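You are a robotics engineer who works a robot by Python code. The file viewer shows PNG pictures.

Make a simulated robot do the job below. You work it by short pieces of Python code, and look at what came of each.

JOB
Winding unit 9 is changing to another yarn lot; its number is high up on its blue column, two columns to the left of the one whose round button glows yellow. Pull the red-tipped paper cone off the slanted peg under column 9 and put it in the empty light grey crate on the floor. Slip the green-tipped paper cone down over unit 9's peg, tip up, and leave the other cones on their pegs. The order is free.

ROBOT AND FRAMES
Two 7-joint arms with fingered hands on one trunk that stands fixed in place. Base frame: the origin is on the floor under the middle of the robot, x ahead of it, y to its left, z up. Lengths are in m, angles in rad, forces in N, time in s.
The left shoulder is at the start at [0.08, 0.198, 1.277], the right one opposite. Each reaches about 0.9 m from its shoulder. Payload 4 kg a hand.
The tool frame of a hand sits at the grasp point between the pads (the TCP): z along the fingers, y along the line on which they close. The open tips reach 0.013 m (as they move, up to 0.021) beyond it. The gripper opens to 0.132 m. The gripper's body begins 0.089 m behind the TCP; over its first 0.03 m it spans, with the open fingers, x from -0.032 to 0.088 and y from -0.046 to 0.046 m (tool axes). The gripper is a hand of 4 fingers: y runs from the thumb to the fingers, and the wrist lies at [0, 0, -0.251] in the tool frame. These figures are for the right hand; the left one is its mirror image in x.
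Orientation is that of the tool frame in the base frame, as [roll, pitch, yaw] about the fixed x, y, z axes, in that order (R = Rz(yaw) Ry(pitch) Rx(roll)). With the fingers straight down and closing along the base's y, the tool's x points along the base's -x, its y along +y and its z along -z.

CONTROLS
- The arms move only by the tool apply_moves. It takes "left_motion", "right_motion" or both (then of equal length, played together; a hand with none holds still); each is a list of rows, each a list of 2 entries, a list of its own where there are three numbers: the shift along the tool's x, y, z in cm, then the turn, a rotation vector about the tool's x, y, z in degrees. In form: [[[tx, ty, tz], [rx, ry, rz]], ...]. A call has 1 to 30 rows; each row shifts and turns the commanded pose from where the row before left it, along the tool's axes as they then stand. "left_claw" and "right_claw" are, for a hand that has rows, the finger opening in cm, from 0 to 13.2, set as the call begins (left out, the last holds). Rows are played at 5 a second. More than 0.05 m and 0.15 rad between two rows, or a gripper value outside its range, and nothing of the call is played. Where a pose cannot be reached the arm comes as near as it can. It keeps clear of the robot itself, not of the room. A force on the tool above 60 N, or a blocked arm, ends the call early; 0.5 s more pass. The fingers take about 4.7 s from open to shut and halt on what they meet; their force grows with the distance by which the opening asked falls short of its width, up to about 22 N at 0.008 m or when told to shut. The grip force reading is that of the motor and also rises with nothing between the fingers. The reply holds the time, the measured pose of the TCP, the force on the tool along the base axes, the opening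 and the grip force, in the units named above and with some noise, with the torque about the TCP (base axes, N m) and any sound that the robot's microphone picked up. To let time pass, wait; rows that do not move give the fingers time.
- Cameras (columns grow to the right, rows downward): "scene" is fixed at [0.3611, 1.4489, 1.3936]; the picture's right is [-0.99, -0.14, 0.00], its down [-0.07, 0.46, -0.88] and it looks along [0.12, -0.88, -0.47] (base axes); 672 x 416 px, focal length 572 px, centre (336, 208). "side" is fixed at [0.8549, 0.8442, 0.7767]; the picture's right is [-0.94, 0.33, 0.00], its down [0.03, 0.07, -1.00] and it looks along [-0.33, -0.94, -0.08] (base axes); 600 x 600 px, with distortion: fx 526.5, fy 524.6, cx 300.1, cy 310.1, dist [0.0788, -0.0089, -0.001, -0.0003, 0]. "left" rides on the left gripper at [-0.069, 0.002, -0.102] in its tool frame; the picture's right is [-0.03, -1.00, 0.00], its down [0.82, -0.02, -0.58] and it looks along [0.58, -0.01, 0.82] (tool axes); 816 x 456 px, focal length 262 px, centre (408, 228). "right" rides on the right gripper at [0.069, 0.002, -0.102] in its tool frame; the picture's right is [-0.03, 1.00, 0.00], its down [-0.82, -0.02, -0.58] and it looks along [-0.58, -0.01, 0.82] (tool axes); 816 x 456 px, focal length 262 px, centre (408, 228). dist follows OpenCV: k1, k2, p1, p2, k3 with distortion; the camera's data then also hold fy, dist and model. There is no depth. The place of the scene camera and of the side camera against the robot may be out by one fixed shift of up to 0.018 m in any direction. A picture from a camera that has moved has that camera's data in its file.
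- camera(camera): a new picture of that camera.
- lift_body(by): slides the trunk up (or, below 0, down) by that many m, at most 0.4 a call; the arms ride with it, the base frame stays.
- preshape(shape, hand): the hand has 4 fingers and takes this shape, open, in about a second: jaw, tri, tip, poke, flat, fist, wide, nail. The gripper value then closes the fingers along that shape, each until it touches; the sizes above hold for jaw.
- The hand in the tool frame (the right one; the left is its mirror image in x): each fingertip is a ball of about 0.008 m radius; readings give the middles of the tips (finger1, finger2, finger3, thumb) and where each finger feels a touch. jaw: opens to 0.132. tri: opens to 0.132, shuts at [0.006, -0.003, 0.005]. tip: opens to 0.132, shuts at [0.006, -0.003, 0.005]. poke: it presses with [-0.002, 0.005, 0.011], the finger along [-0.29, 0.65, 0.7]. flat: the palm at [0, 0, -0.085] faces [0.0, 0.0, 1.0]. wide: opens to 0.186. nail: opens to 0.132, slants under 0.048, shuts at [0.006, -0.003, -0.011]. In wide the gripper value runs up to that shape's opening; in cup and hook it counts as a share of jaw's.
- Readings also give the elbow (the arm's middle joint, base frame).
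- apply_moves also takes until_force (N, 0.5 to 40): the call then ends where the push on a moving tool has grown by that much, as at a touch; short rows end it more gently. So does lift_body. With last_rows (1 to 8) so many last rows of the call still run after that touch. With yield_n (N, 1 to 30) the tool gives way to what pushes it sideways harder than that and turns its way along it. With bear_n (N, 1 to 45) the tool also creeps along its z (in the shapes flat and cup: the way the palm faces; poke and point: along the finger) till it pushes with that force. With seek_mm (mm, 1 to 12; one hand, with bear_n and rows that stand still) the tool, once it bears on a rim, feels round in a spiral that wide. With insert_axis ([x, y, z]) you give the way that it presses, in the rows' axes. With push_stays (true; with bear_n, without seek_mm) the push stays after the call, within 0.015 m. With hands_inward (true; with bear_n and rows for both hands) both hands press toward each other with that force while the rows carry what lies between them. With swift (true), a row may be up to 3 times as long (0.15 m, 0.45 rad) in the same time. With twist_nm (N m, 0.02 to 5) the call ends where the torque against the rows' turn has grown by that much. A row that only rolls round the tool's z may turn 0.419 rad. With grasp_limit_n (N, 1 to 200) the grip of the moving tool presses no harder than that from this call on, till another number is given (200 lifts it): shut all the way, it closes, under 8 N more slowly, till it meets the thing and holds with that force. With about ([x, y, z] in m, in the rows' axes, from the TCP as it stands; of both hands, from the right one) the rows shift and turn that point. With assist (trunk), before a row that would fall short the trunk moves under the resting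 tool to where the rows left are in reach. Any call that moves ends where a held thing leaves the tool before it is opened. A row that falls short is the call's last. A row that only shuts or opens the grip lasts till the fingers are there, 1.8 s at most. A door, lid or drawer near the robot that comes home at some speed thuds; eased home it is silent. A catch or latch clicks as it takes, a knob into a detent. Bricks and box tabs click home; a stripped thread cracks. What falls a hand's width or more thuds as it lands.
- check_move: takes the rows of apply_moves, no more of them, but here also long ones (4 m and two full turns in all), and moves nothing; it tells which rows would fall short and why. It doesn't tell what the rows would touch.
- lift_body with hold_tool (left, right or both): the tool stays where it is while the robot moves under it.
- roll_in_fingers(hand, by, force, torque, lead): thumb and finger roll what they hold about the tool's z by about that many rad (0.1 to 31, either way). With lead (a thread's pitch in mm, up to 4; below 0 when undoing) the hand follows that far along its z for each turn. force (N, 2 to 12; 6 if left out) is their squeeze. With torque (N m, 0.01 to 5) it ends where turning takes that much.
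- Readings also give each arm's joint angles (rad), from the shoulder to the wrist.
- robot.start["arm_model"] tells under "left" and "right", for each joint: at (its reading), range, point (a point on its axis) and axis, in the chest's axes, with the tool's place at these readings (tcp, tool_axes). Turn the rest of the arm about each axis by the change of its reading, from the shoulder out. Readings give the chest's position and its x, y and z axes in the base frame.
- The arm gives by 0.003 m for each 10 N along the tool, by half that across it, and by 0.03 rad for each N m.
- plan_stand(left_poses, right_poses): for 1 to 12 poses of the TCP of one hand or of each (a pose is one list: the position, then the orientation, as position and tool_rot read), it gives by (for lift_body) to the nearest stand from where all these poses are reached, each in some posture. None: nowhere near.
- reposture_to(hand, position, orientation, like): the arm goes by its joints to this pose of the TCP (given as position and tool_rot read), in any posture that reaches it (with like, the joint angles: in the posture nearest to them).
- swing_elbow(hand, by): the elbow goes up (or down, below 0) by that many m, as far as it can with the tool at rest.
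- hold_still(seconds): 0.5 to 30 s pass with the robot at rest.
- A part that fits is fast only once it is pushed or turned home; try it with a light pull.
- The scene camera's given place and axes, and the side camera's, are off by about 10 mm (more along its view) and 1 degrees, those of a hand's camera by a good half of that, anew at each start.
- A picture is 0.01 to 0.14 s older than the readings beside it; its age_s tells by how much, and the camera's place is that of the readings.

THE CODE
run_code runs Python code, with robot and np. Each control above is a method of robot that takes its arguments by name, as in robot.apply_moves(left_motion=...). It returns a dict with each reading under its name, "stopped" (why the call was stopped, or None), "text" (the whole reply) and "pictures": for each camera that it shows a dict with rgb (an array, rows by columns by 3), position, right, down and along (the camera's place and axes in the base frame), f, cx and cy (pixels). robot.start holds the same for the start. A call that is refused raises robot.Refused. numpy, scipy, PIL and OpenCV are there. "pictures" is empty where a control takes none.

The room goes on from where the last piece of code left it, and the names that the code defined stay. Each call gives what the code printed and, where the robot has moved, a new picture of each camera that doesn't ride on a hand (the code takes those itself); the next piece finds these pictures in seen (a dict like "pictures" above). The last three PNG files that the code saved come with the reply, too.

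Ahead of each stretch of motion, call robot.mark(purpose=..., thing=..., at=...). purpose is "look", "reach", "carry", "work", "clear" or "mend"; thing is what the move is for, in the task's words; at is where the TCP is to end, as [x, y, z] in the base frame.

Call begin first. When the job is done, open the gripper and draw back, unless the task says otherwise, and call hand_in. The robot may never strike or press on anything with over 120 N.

Request:
begin()

```text
The code runs in /workdir/runs/start0.
time: 0.0
left_position: [0.3637, 0.1383, 0.9369]
left_tool_rot: [-3.14, 0.002, 3.14]
left_contact_force: [-0.4, 0.7, 0.1]
left_torque: [-0.01, 0.0, 0.0]
left_gripper_width: 0.1319
left_gripper_force: 0.1
left_shape: jaw
left_fingertips: [[-0.0181, 0.0736, 0.0051], [0.0178, 0.0734, 0.0048], [0.0184, -0.0732, 0.0054], [-0.018, -0.0743, 0.0046]]
left_joint angles: [-0.204, -0.944, 1.66, 1.347, 1.848, 2.861, -2.66]
left_elbow: [0.0818, 0.1952, 1.0746]
right_position: [0.3652, -0.1313, 0.8848]
right_tool_rot: [3.141, 0.001, -3.141]
right_contact_force: [0.7, 1.0, 0.0]
right_torque: [-0.01, -0.01, -0.04]
right_gripper_width: 0.1319
right_gripper_force: 0.0
right_shape: jaw
right_fingertips: [[0.0182, 0.0736, 0.0044], [-0.0183, 0.0742, 0.0054], [-0.0183, -0.0736, 0.0048], [0.0185, -0.0747, 0.0048]]
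right_joint angles: [-0.229, -0.749, 1.299, 1.494, 1.904, 2.8, 0.56]
right_elbow: [0.0839, -0.1977, 1.0323]
trunk travel left (down, up): [-0.687, 0.153]
chest position: [0.0011, 0.0008, 1.2774]
chest axes: [[1.0, -0.0002, -0.0009], [0.0002, 1.0, 0.0], [0.0009, 0.0, 1.0]]
at 0 s; pictures: scene, side
```

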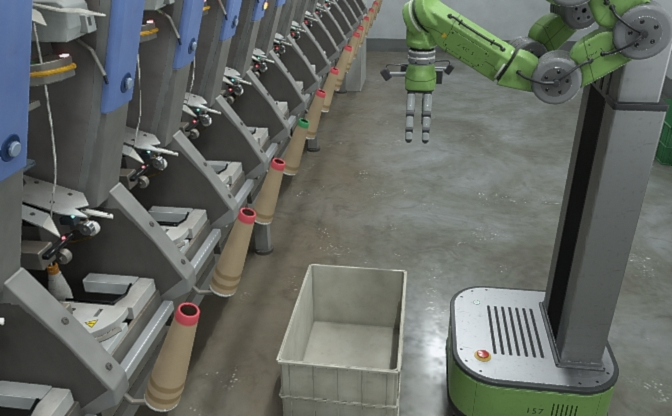

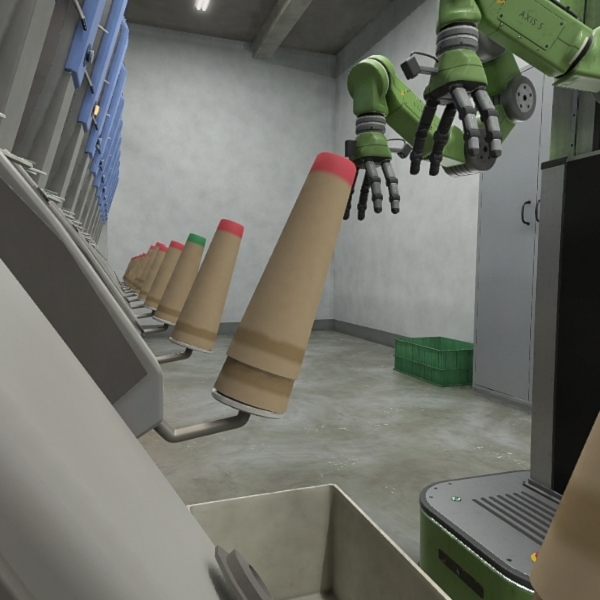

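```python
from PIL import Image
import json
print(robot.start.keys())
print(robot.start['arm_model'])
P={}
for c in ['scene','side','left','right']:
    r=robot.camera(camera=c)
    p=r['pictures'][c]; P[c]=p
    print(c,{k:v for k,v in p.items() if k!='rgb'})
    im=Image.fromarray(p['rgb'])
    im.save(f'{c}0.png')
def save(p,name,s=2,box=None):
    im=Image.fromarray(p['rgb'])
    if box: im=im.crop(box)
    im=im.resize((int(im.width*s),int(im.height*s)),Image.LANCZOS); im.save(name)
save(P['scene'],'a.png',2);save(P['left'],'b.png',2);save(P['right'],'c.png',2)
```

```text
dict_keys(['stopped', 'text', 'time', 'left_position', 'left_tool_rot', 'left_contact_force', 'left_torque', 'left_gripper_width', 'left_gripper_force', 'left_shape', 'left_fingertips', 'left_joint angles', 'left_elbow', 'right_position', 'right_tool_rot', 'right_contact_force', 'right_torque', 'right_gripper_width', 'right_gripper_force', 'right_shape', 'right_fingertips', 'right_joint angles', 'right_elbow', 'trunk travel left (down, up)', 'chest position', 'chest axes', 'pictures', 'arm_model'])
{'left': {'at': [-0.2049, -0.9444, 1.65998, 1.34809, 1.84813, 2.8599, -2.65936], 'range': [[-1.8675, 1.8675], [-1.15192, 2.16421], [-0.45379, 1.65806], [0.03491, 2.56563], [-2.86234, 2.86234], [-2.86234, 2.86234], [-3.00197, 3.00197]], 'point': [[0.0788, 0.1975, 0.1003], [0.0789, 0.1975, 0.0002], [-0.0543, 0.2252, -0.0984], [0.0803, 0.1972, -0.2013], [0.1812, 0.1763, -0.1868], [0.3601, 0.1391, -0.0884], [0.3604, 0.1389, -0.1584]], 'axis': [[-0.0009, 0.0, 1.0], [-0.2035, -0.9791, -0.0002], [-0.2035, -0.9791, -0.0002], [-0.2035, -0.9791, -0.0002], [-0.862, 0.1793, -0.4741], [-0.7696, 0.4019, 0.4962], [-0.0043, 0.0016, 1.0]], 'slides': [False, False, False, False, False, False, False], 'tcp': [0.3612, 0.1386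, -0.3397], 'tool_axes': [[-1.0, -0.0007, -0.0043], [-0.0007, 1.0, -0.0016], [0.0043, -0.0016, -1.0]]}, 'right': {'at': [-0.22811, -0.74857, 1.29922, 1.49453, 1.90328, 2.80003, 0.56077], 'range': [[-1.8675, 1.8675], [-1.15192, 2.16421], [-0.45379, 1.65806], [0.03491, 2.56563], [-2.86234, 2.86234], [-2.86234, 2.86234], [-3.00197, 3.00197]], 'point': [[0.0788, -0.1976, 0.1003], [0.0789, -0.1976, 0.0002], [-0.0324, -0.2234, -0.1229], [0.0832, -0.1966, -0.2471], [0.1839, -0.1732, -0.2345], [0.3636, -0.1315, -0.1395], [0.3637, -0.1314, -0.2095]], 'axis': [[0.0009, 0.0, -1.0], [0.2261, -0.9741, 0.0002], [0.2261, -0.9741, 0.0002], [0.2261, -0.9741, 0.0002], [0.8661, 0.2012, 0.4576], [0.7342, 0.4605, -0.4989], [0.0013, 0.0006, -1.0]], 'slides': [False, False, False, False, False, False, False], 'tcp': [0.3639, -0.1313, -0.3909], 'tool_axes': [[-1.0, 0.0004, -0.0013], [0.0004, 1.0, 0.0006], [0.0013, 0.0006, -1.0]]}}
scene {'position': array([0.3611, 1.4489, 1.3936]), 'right': array([-0.9902, -0.1399,  0.    ]), 'down': array([-0.0652,  0.4617, -0.8846]), 'along': array([ 0.1237, -0.8759, -0.4663]), 'f': 571.5, 'cx': 336.0, 'cy': 208.0, 'age_s': 0.128}
side {'position': array([0.8549, 0.8442, 0.7767]), 'right': array([-0.9439,  0.3303,  0.    ]), 'down': array([ 0.0261,  0.0745, -0.9969]), 'along': array([-0.3293, -0.9409, -0.079 ]), 'f': 526.5, 'cx': 300.1, 'cy': 310.1, 'fy': 524.6, 'dist': array([ 0.0788, -0.0089, -0.001 , -0.0003,  0.    ]), 'model': 'radial', 'age_s': 0.129}
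left {'position': array([0.4318, 0.1406, 1.038 ]), 'right': array([ 0.0248, -0.9997,  0.0024]), 'down': array([-0.8171, -0.0189,  0.5762]), 'along': array([-0.576 , -0.0162, -0.8173]), 'f': 261.9, 'cx': 408.0, 'cy': 228.0, 'age_s': 0.132}
right {'position': array([ 0.2961, -0.1301,  0.9864]), 'right': array([ 2.720e-02,  9.997e-01, -8.000e-04]), 'down': array([ 0.816 , -0.0218,  0.5776]), 'along': array([ 0.5773, -0.0163, -0.8163]), 'f': 261.9, 'cx': 408.0, 'cy': 228.0, 'age_s': 0.125}
at 0 s; pictures: a.png, b.png, c.png
```

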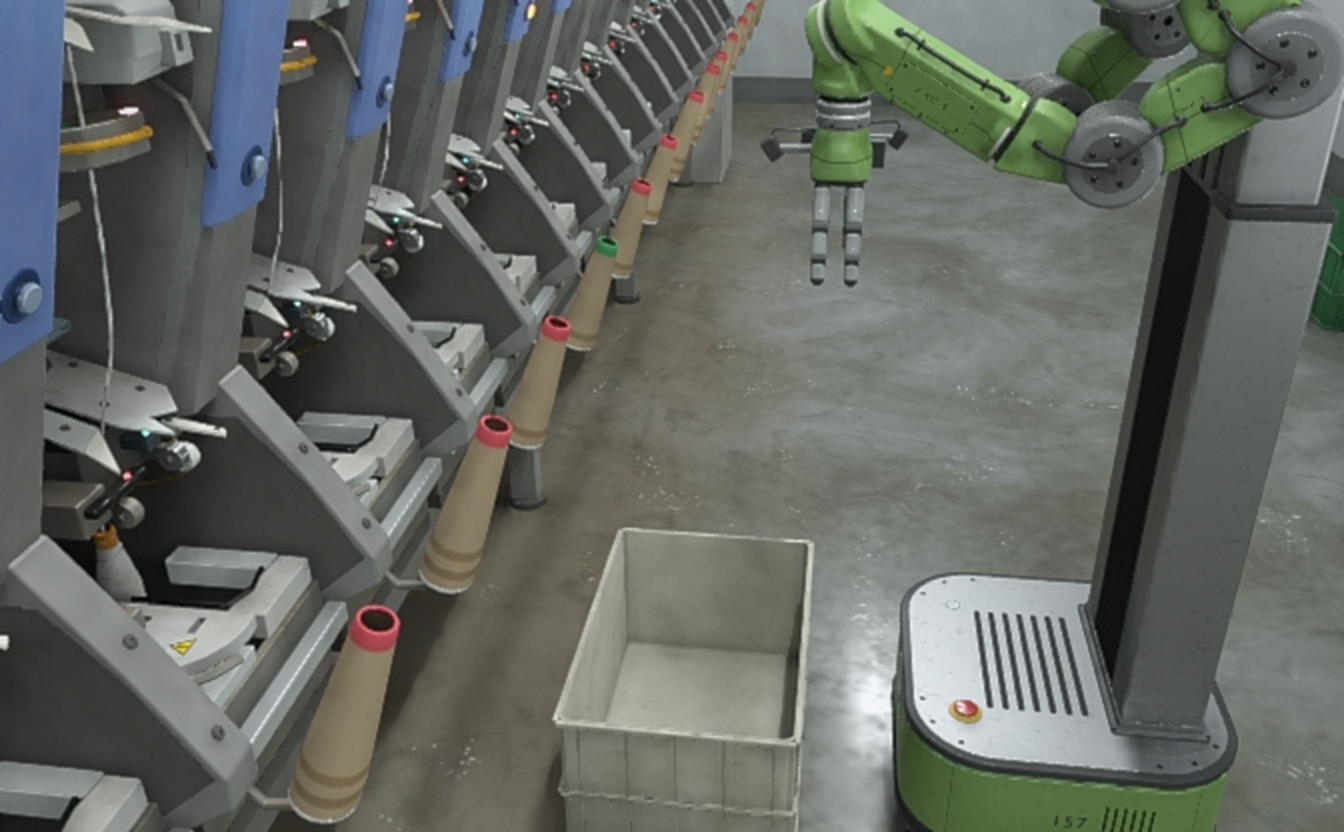

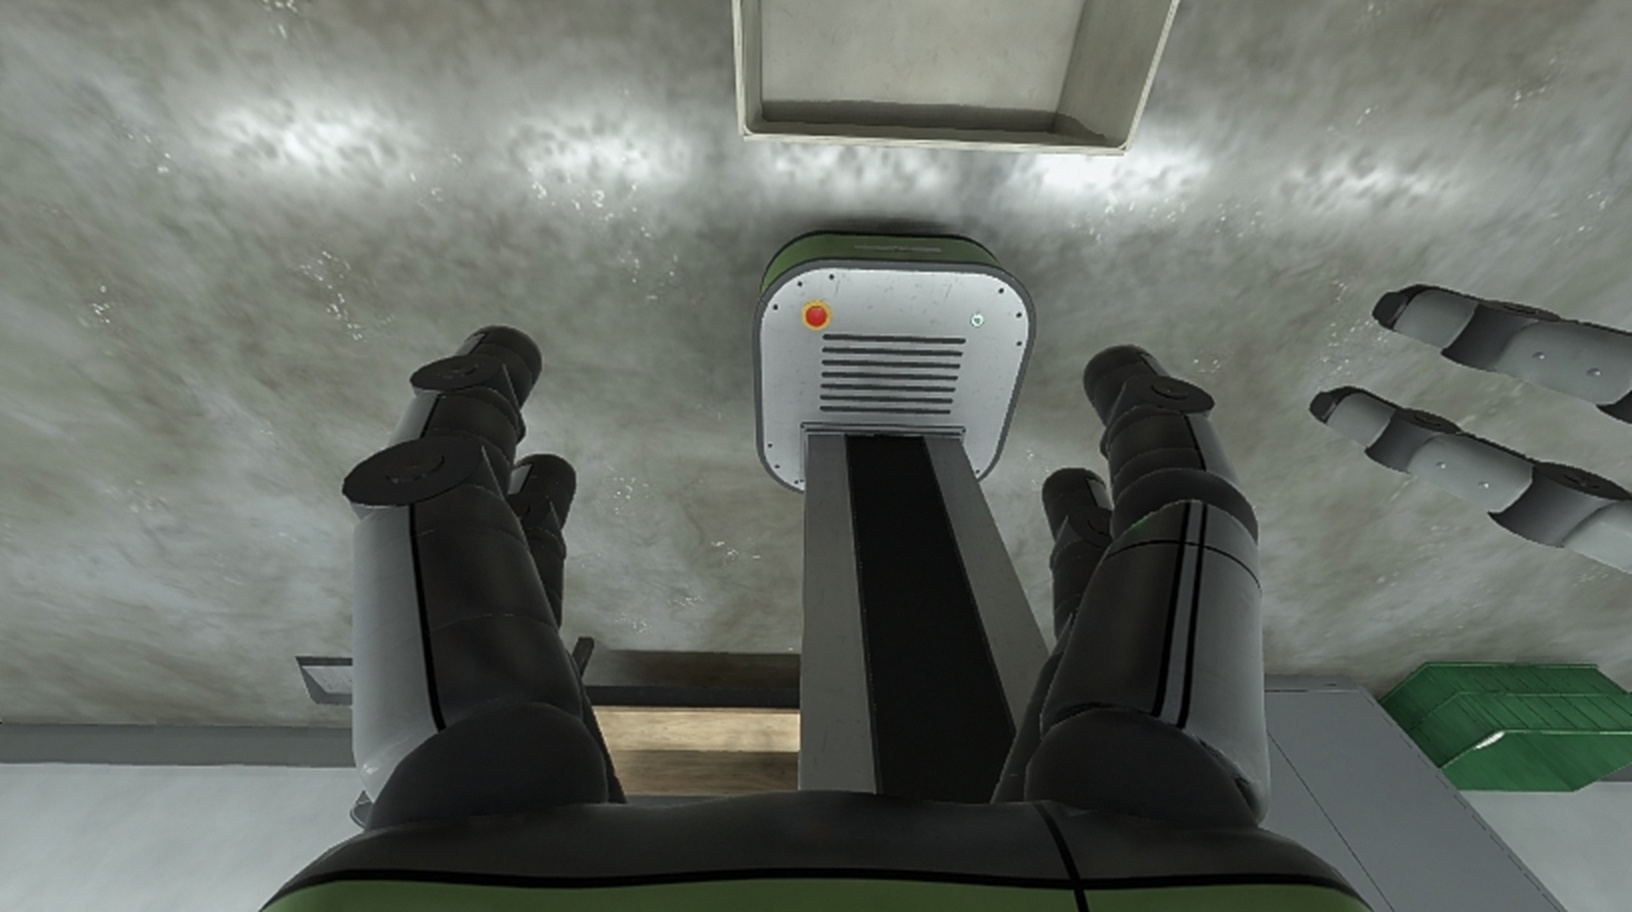

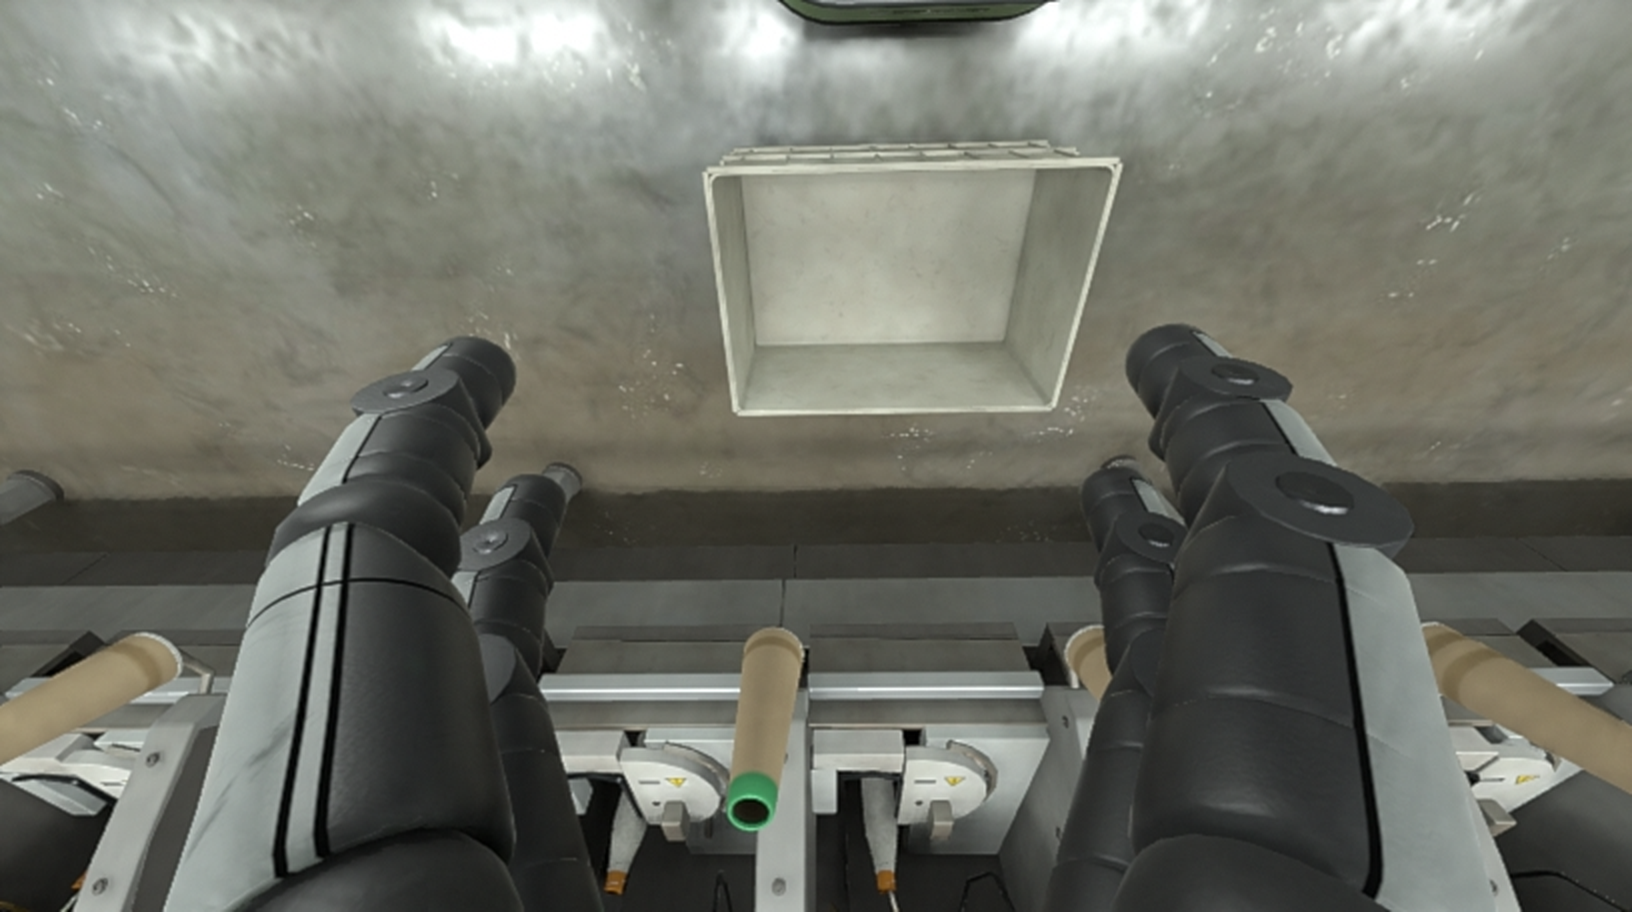

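```python
save(P['scene'],'a.png',5,(130,0,400,200));save(P['side'],'b.png',4,(100,130,400,460));save(P['side'],'c.png',5,(0,0,220,260))
```

```text
at 0 s; pictures: a.png, b.png, c.png
```

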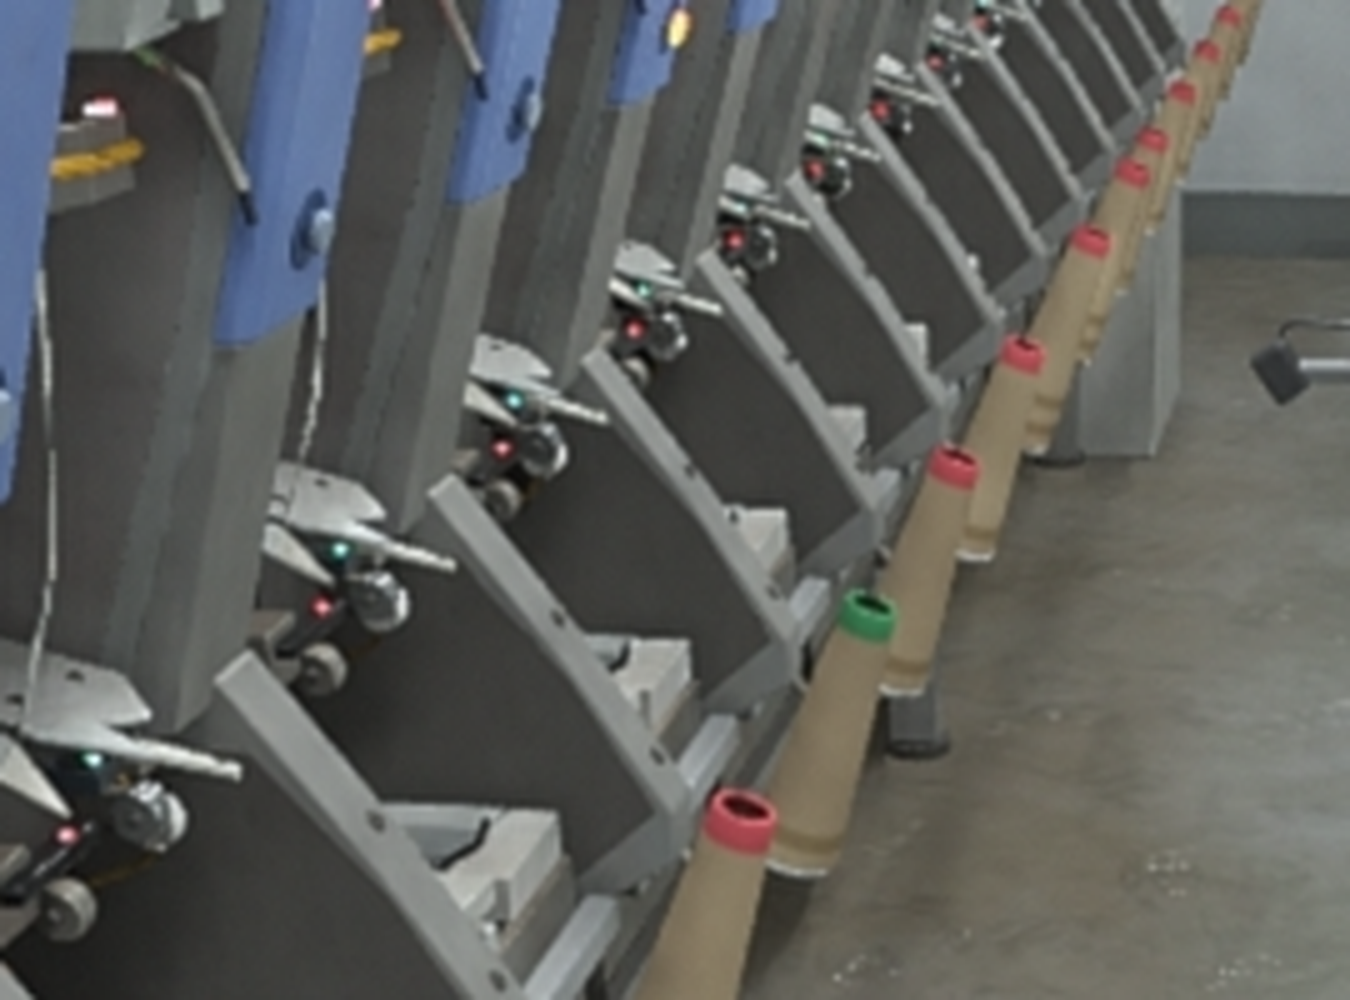

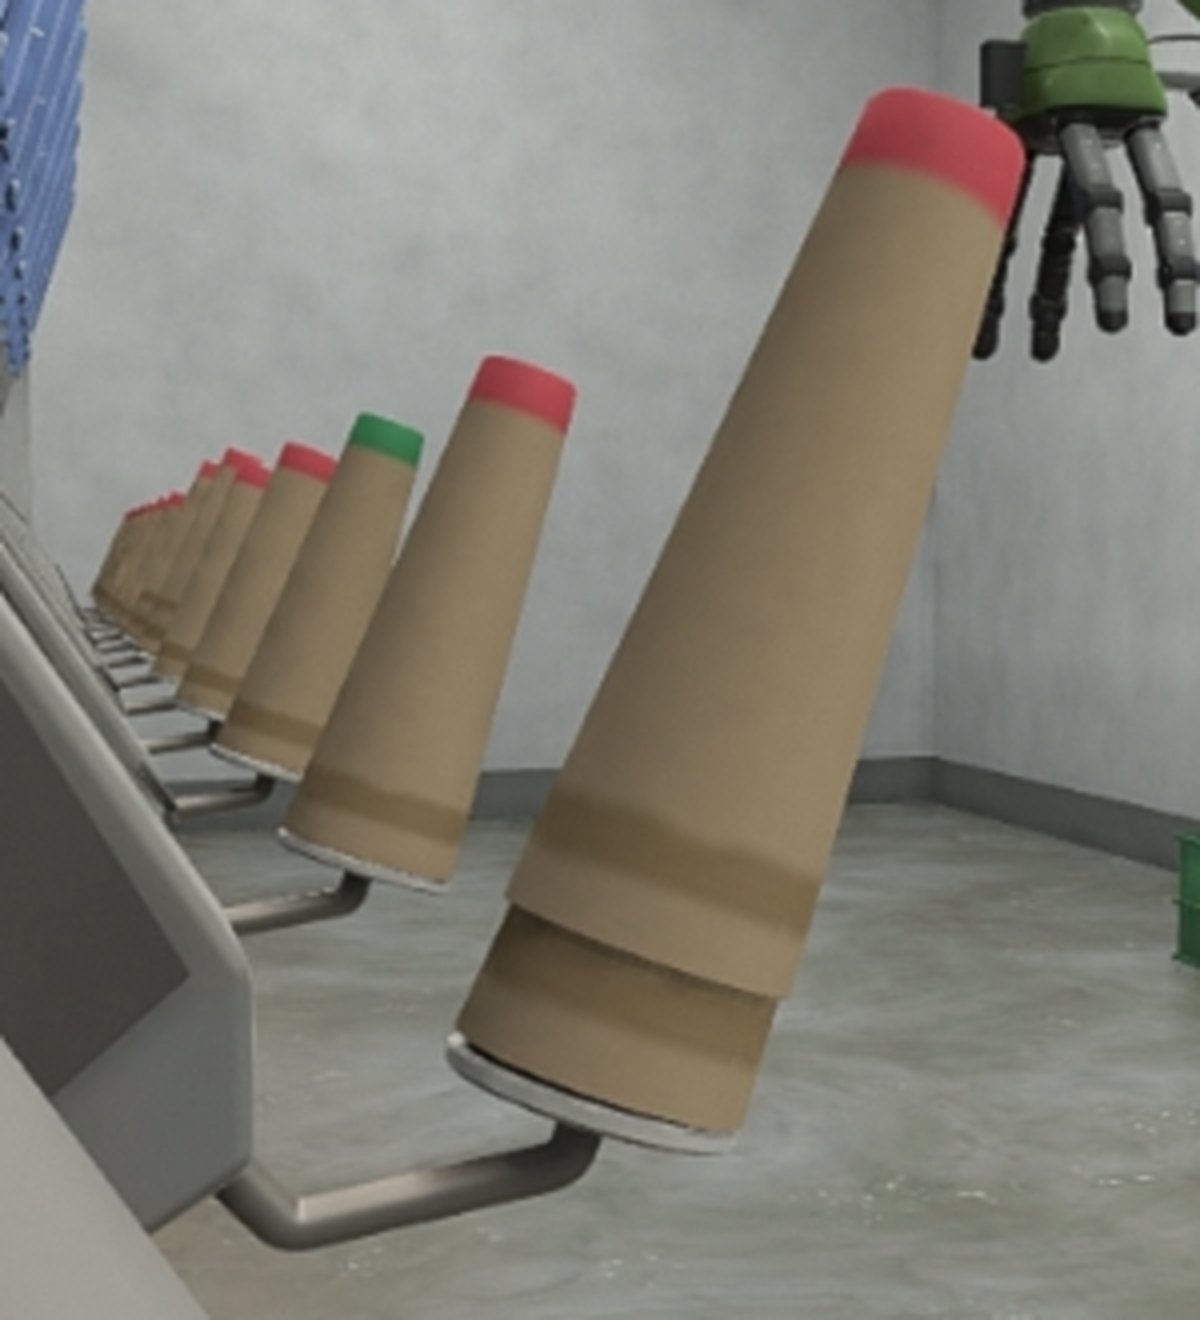

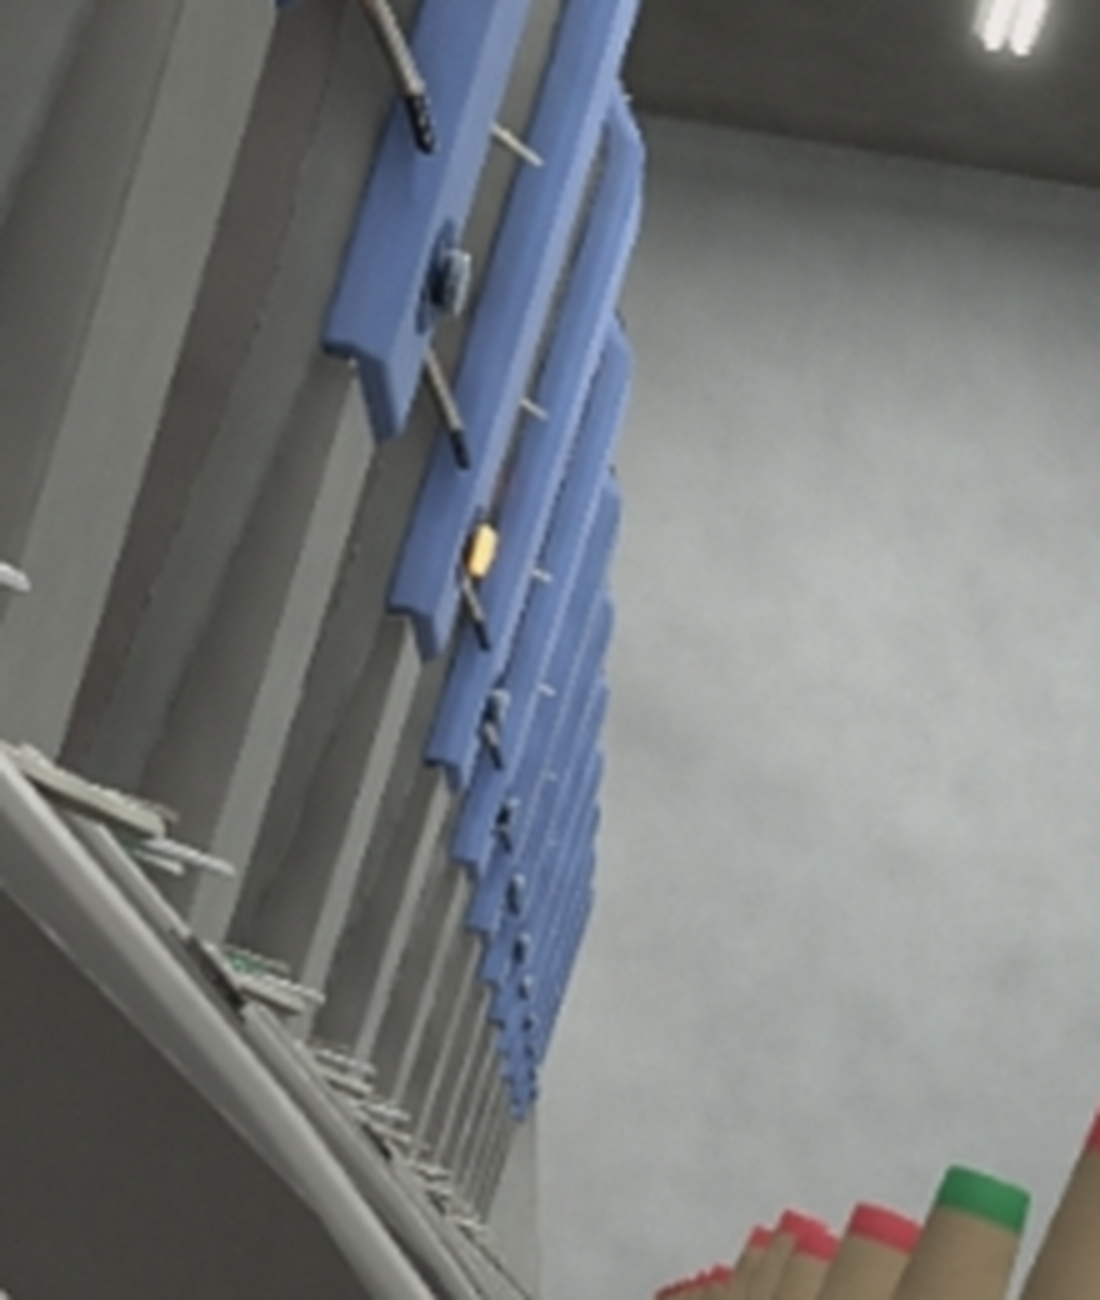

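```python
import cv2
from scipy.spatial.transform import Rotation as Rot
np.set_printoptions(precision=4,suppress=True)
def ray(p,u,v):
    if 'dist' in p:
        K=np.array([[p['f'],0,p['cx']],[0,p['fy'],p['cy']],[0,0,1]])
        x,y=cv2.undistortPoints(np.array([[[u,v]]],float),K,np.array(p['dist']))[0,0]
    else: x=(u-p['cx'])/p['f']; y=(v-p['cy'])/p['f']
    d=x*np.array(p['right'])+y*np.array(p['down'])+np.array(p['along'])
    return np.array(p['position']),d/np.linalg.norm(d)
def proj(p,X):
    X=np.atleast_2d(X)-p['position']
    c=np.stack([X@p['right'],X@p['down'],X@p['along']],1)
    if 'dist' in p:
        K=np.array([[p['f'],0,p['cx']],[0,p['fy'],p['cy']],[0,0,1]])
        return cv2.projectPoints(c,np.zeros(3),np.zeros(3),K,np.array(p['dist']))[0][:,0]
    return np.stack([p['cx']+p['f']*c[:,0]/c[:,2],p['cy']+p['f']*c[:,1]/c[:,2]],1)
def tri(*obs):
    A=np.zeros((3,3));b=np.zeros(3);rs=[]
    for p,u,v in obs:
        o,d=ray(p,u,v);M=np.eye(3)-np.outer(d,d);A+=M;b+=M@o;rs.append((o,M))
    X=np.linalg.solve(A,b)
    return X,[round(float(np.linalg.norm(M@(X-o))),4) for o,M in rs]
def onz(p,u,v,z):
    o,d=ray(p,u,v);return o+d*(z-o[2])/d[2]
S,D,L,R_=P['scene'],P['side'],P['left'],P['right']
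print('yellow',tri((S,265.8,5.4),(D,96.6,110)))
print('blue1',tri((S,236,22),(D,91,56.4)))
print('green top',tri((S,304,120.6),(D,198.2,235.7)),tri((S,304,120.6),(D,198.2,235.7),(R_,375.5,405.5)))
print('red1 top',tri((S,278.4,161),(D,232.7,223)))
print('red2 top',tri((S,246.5,212),(D,337.5,159.5)))
z=tri((S,236,22),(D,91,56.4))[0][2]
for uv in [(265.8,5.4),(236,22),(193.5,46),(128,83.5),(14,148.5)]: print(onz(S,*uv,z))
for uv in [(188,310),(246.5,212),(278.4,161),(304,120.6),(321,91)]: print(onz(S,*uv,0.85))
print('crate')
print(tri((S,311,264.5),(R_,367,207)))
print(tri((S,406.5,270.5),(R_,352,85.5),(L,563,76)))
print(tri((S,400,371),(R_,561,79),(L,371,68.5)))
print(tri((S,277.5,360.5),(R_,528,205)))
```

```text
yellow (array([ 0.8671, -0.4437,  1.1158]), [0.0102, 0.0102])
blue1 (array([ 0.8687, -0.1285,  1.1159]), [0.0071, 0.0071])
green top (array([ 0.6953, -0.1682,  0.8309]), [0.0113, 0.0113]) (array([ 0.6962, -0.1829,  0.8311]), [0.0141, 0.0098, 0.0049])
red1 top (array([0.6987, 0.1475, 0.8308]), [0.0091, 0.0091])
red2 top (array([0.6872, 0.4672, 0.8541]), [0.0075, 0.0075])
[ 0.8493 -0.4106  1.1159]
[ 0.8565 -0.1106  1.1159]
[0.8624 0.1966 1.1159]
[0.8669 0.5093 1.1159]
[0.872  0.8216 1.1159]
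[0.682  0.7894 0.85  ]
[0.6813 0.4701 0.85  ]
[0.6772 0.2061 0.85  ]
[ 0.6717 -0.0926  0.85  ]
[ 0.6719 -0.3937  0.85  ]
crate
(array([ 0.71  , -0.2711,  0.2493]), [0.0175, 0.0175])
(array([ 0.367 , -0.2714,  0.2457]), [0.0173, 0.0127, 0.0049])
(array([0.369 , 0.2376, 0.2513]), [0.0173, 0.0104, 0.0091])
(array([0.7139, 0.2426, 0.2559]), [0.0162, 0.0162])
at 0 s; pictures: none, as the robot has not moved
```

```python
def grab(c,n=4):
    ps=[robot.camera(camera=c)['pictures'][c] for i in range(n)]
    p=dict(ps[-1]); p['rgb']=np.mean([q['rgb'].astype(float) for q in ps],0).round().astype(np.uint8)
    for k in ['position','right','down','along']: p[k]=np.mean([q[k] for q in ps],0)
    return p
from PIL import ImageDraw
def view(p,name,s,box,pts=None,lines=None):
    im=Image.fromarray(p['rgb']).crop(box); im=im.resize((int(im.width*s),int(im.height*s)),Image.BICUBIC)
    d=ImageDraw.Draw(im)
    f=lambda uv:((uv[0]-box[0])*s,(uv[1]-box[1])*s)
    if pts is not None:
        for uv in proj(p,np.array(pts)):
            x,y=f(uv); d.line([x-5,y,x+5,y],fill=(255,255,0)); d.line([x,y-5,x,y+5],fill=(255,255,0))
    for l in (lines or []):
        d.line([f(uv) for uv in proj(p,np.array(l))],fill=(0,255,255))
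    im.save(name)
def pose(r,h): return np.array(r[h+'_position']),Rot.from_euler('xyz',r[h+'_tool_rot']).as_matrix()
def tips(r,h):
    p,R=pose(r,h); return p+np.array(r[h+'_fingertips'])@R.T
T=np.vstack([tips(robot.start,'left'),tips(robot.start,'right')]);print(T)
view(D,'a.png',8,(335,110,515,230),T); view(S,'b.png',10,(375,55,465,155),T)
print(proj(D,T),proj(S,T))
view(R_,'c.png',8,(330,295,440,425))
```

```text
[[ 0.3819  0.2119  0.9317]
 [ 0.346   0.2117  0.9319]
 [ 0.3452  0.0651  0.9316]
 [ 0.3816  0.064   0.9325]
 [ 0.347  -0.0577  0.8804]
 [ 0.3835 -0.0571  0.8795]
 [ 0.3835 -0.2049  0.88  ]
 [ 0.3467 -0.206   0.8799]]
[[471.9688 155.7272]
 [493.6858 157.0494]
 [434.0294 175.396 ]
 [414.5226 173.8725]
 [395.4564 213.834 ]
 [378.3801 213.7421]
 [345.9165 220.334 ]
 [361.2339 220.8636]] [[402.9383 136.0206]
 [418.8387 136.6885]
 [419.9258 116.1323]
 [405.2938 114.99  ]
 [418.4945 119.6518]
 [405.002  119.4478]
 [406.6879 102.9958]
 [419.2321 103.4233]]
at 0 s; pictures: a.png, b.png, c.png
```

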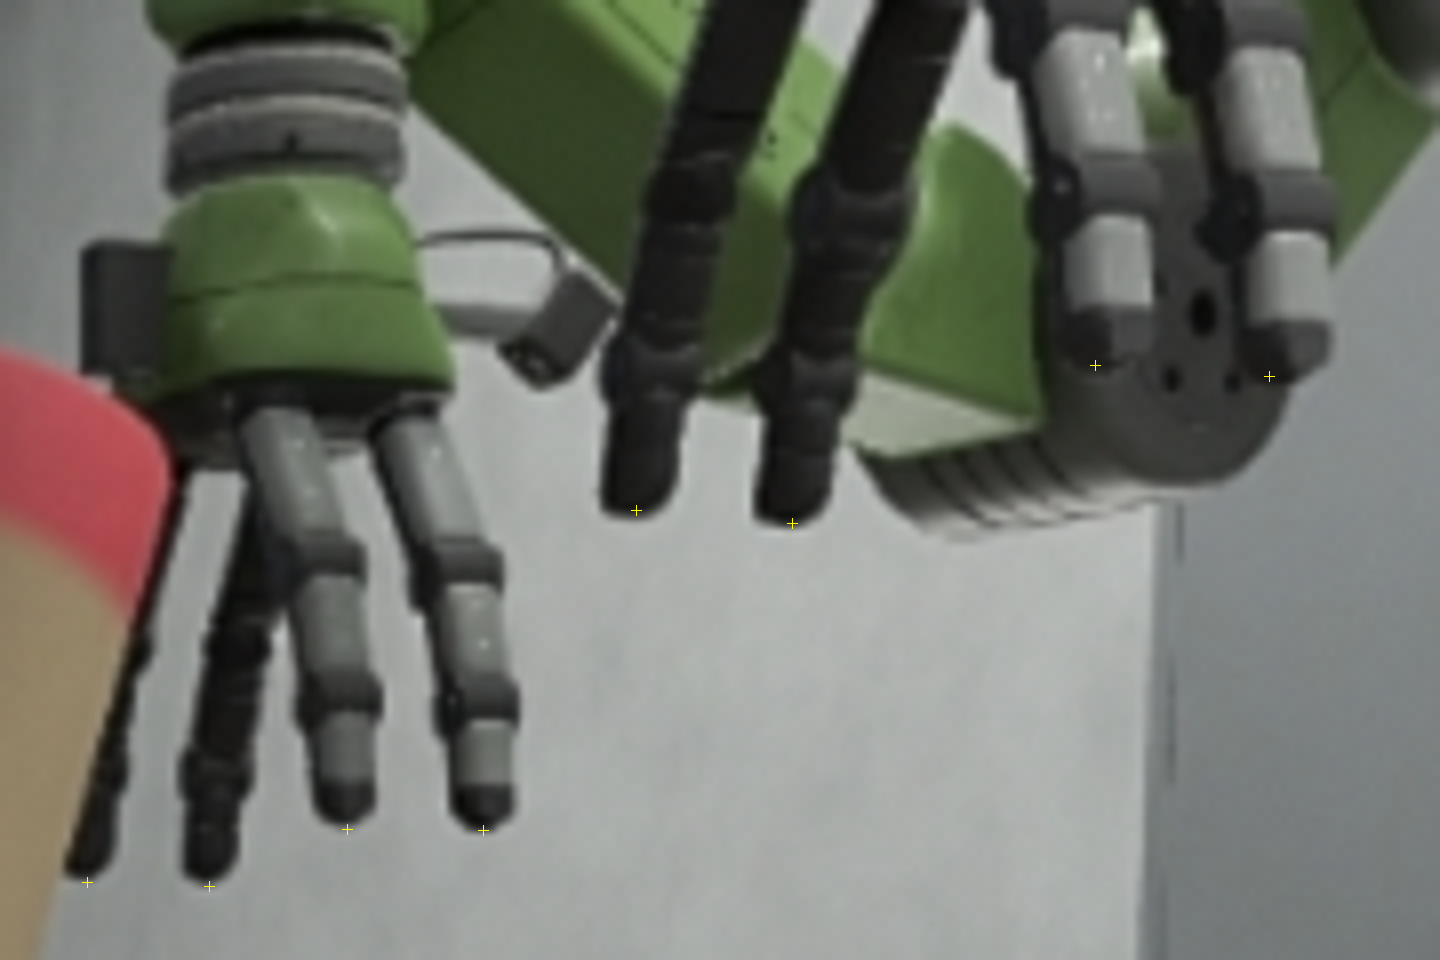

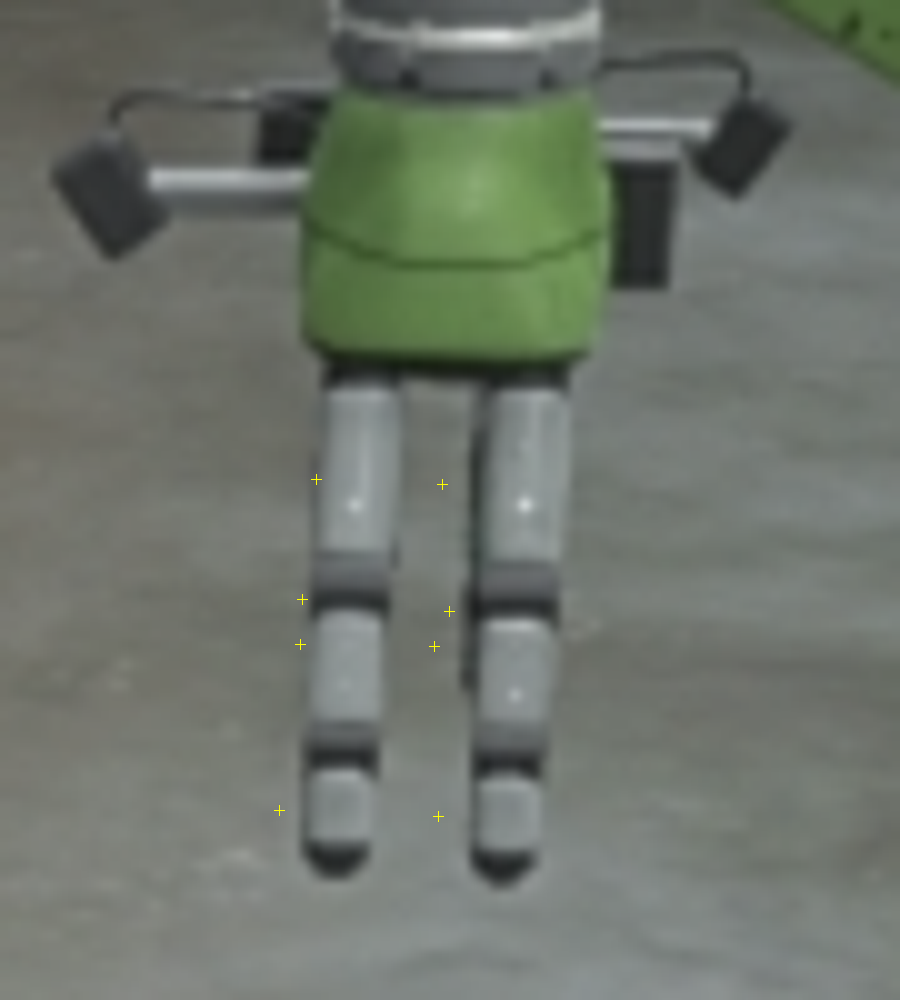

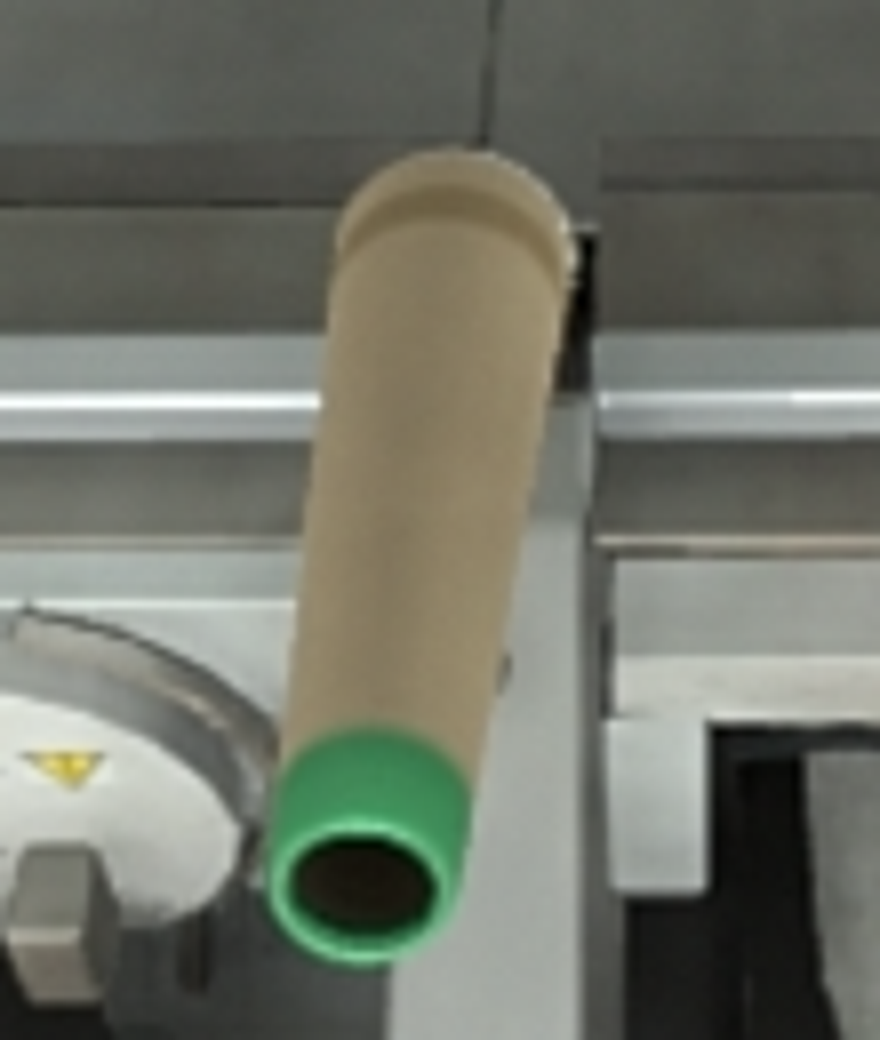

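```python
S=grab('scene');D=grab('side');R_=grab('right');L=grab('left')
view(S,'a.png',6,(265,250,515,400)); view(S,'b.png',7,(150,105,330,305)); view(R_,'c.png',6,(335,60,585,220))
```

```text
at 0 s; pictures: a.png, b.png, c.png
```

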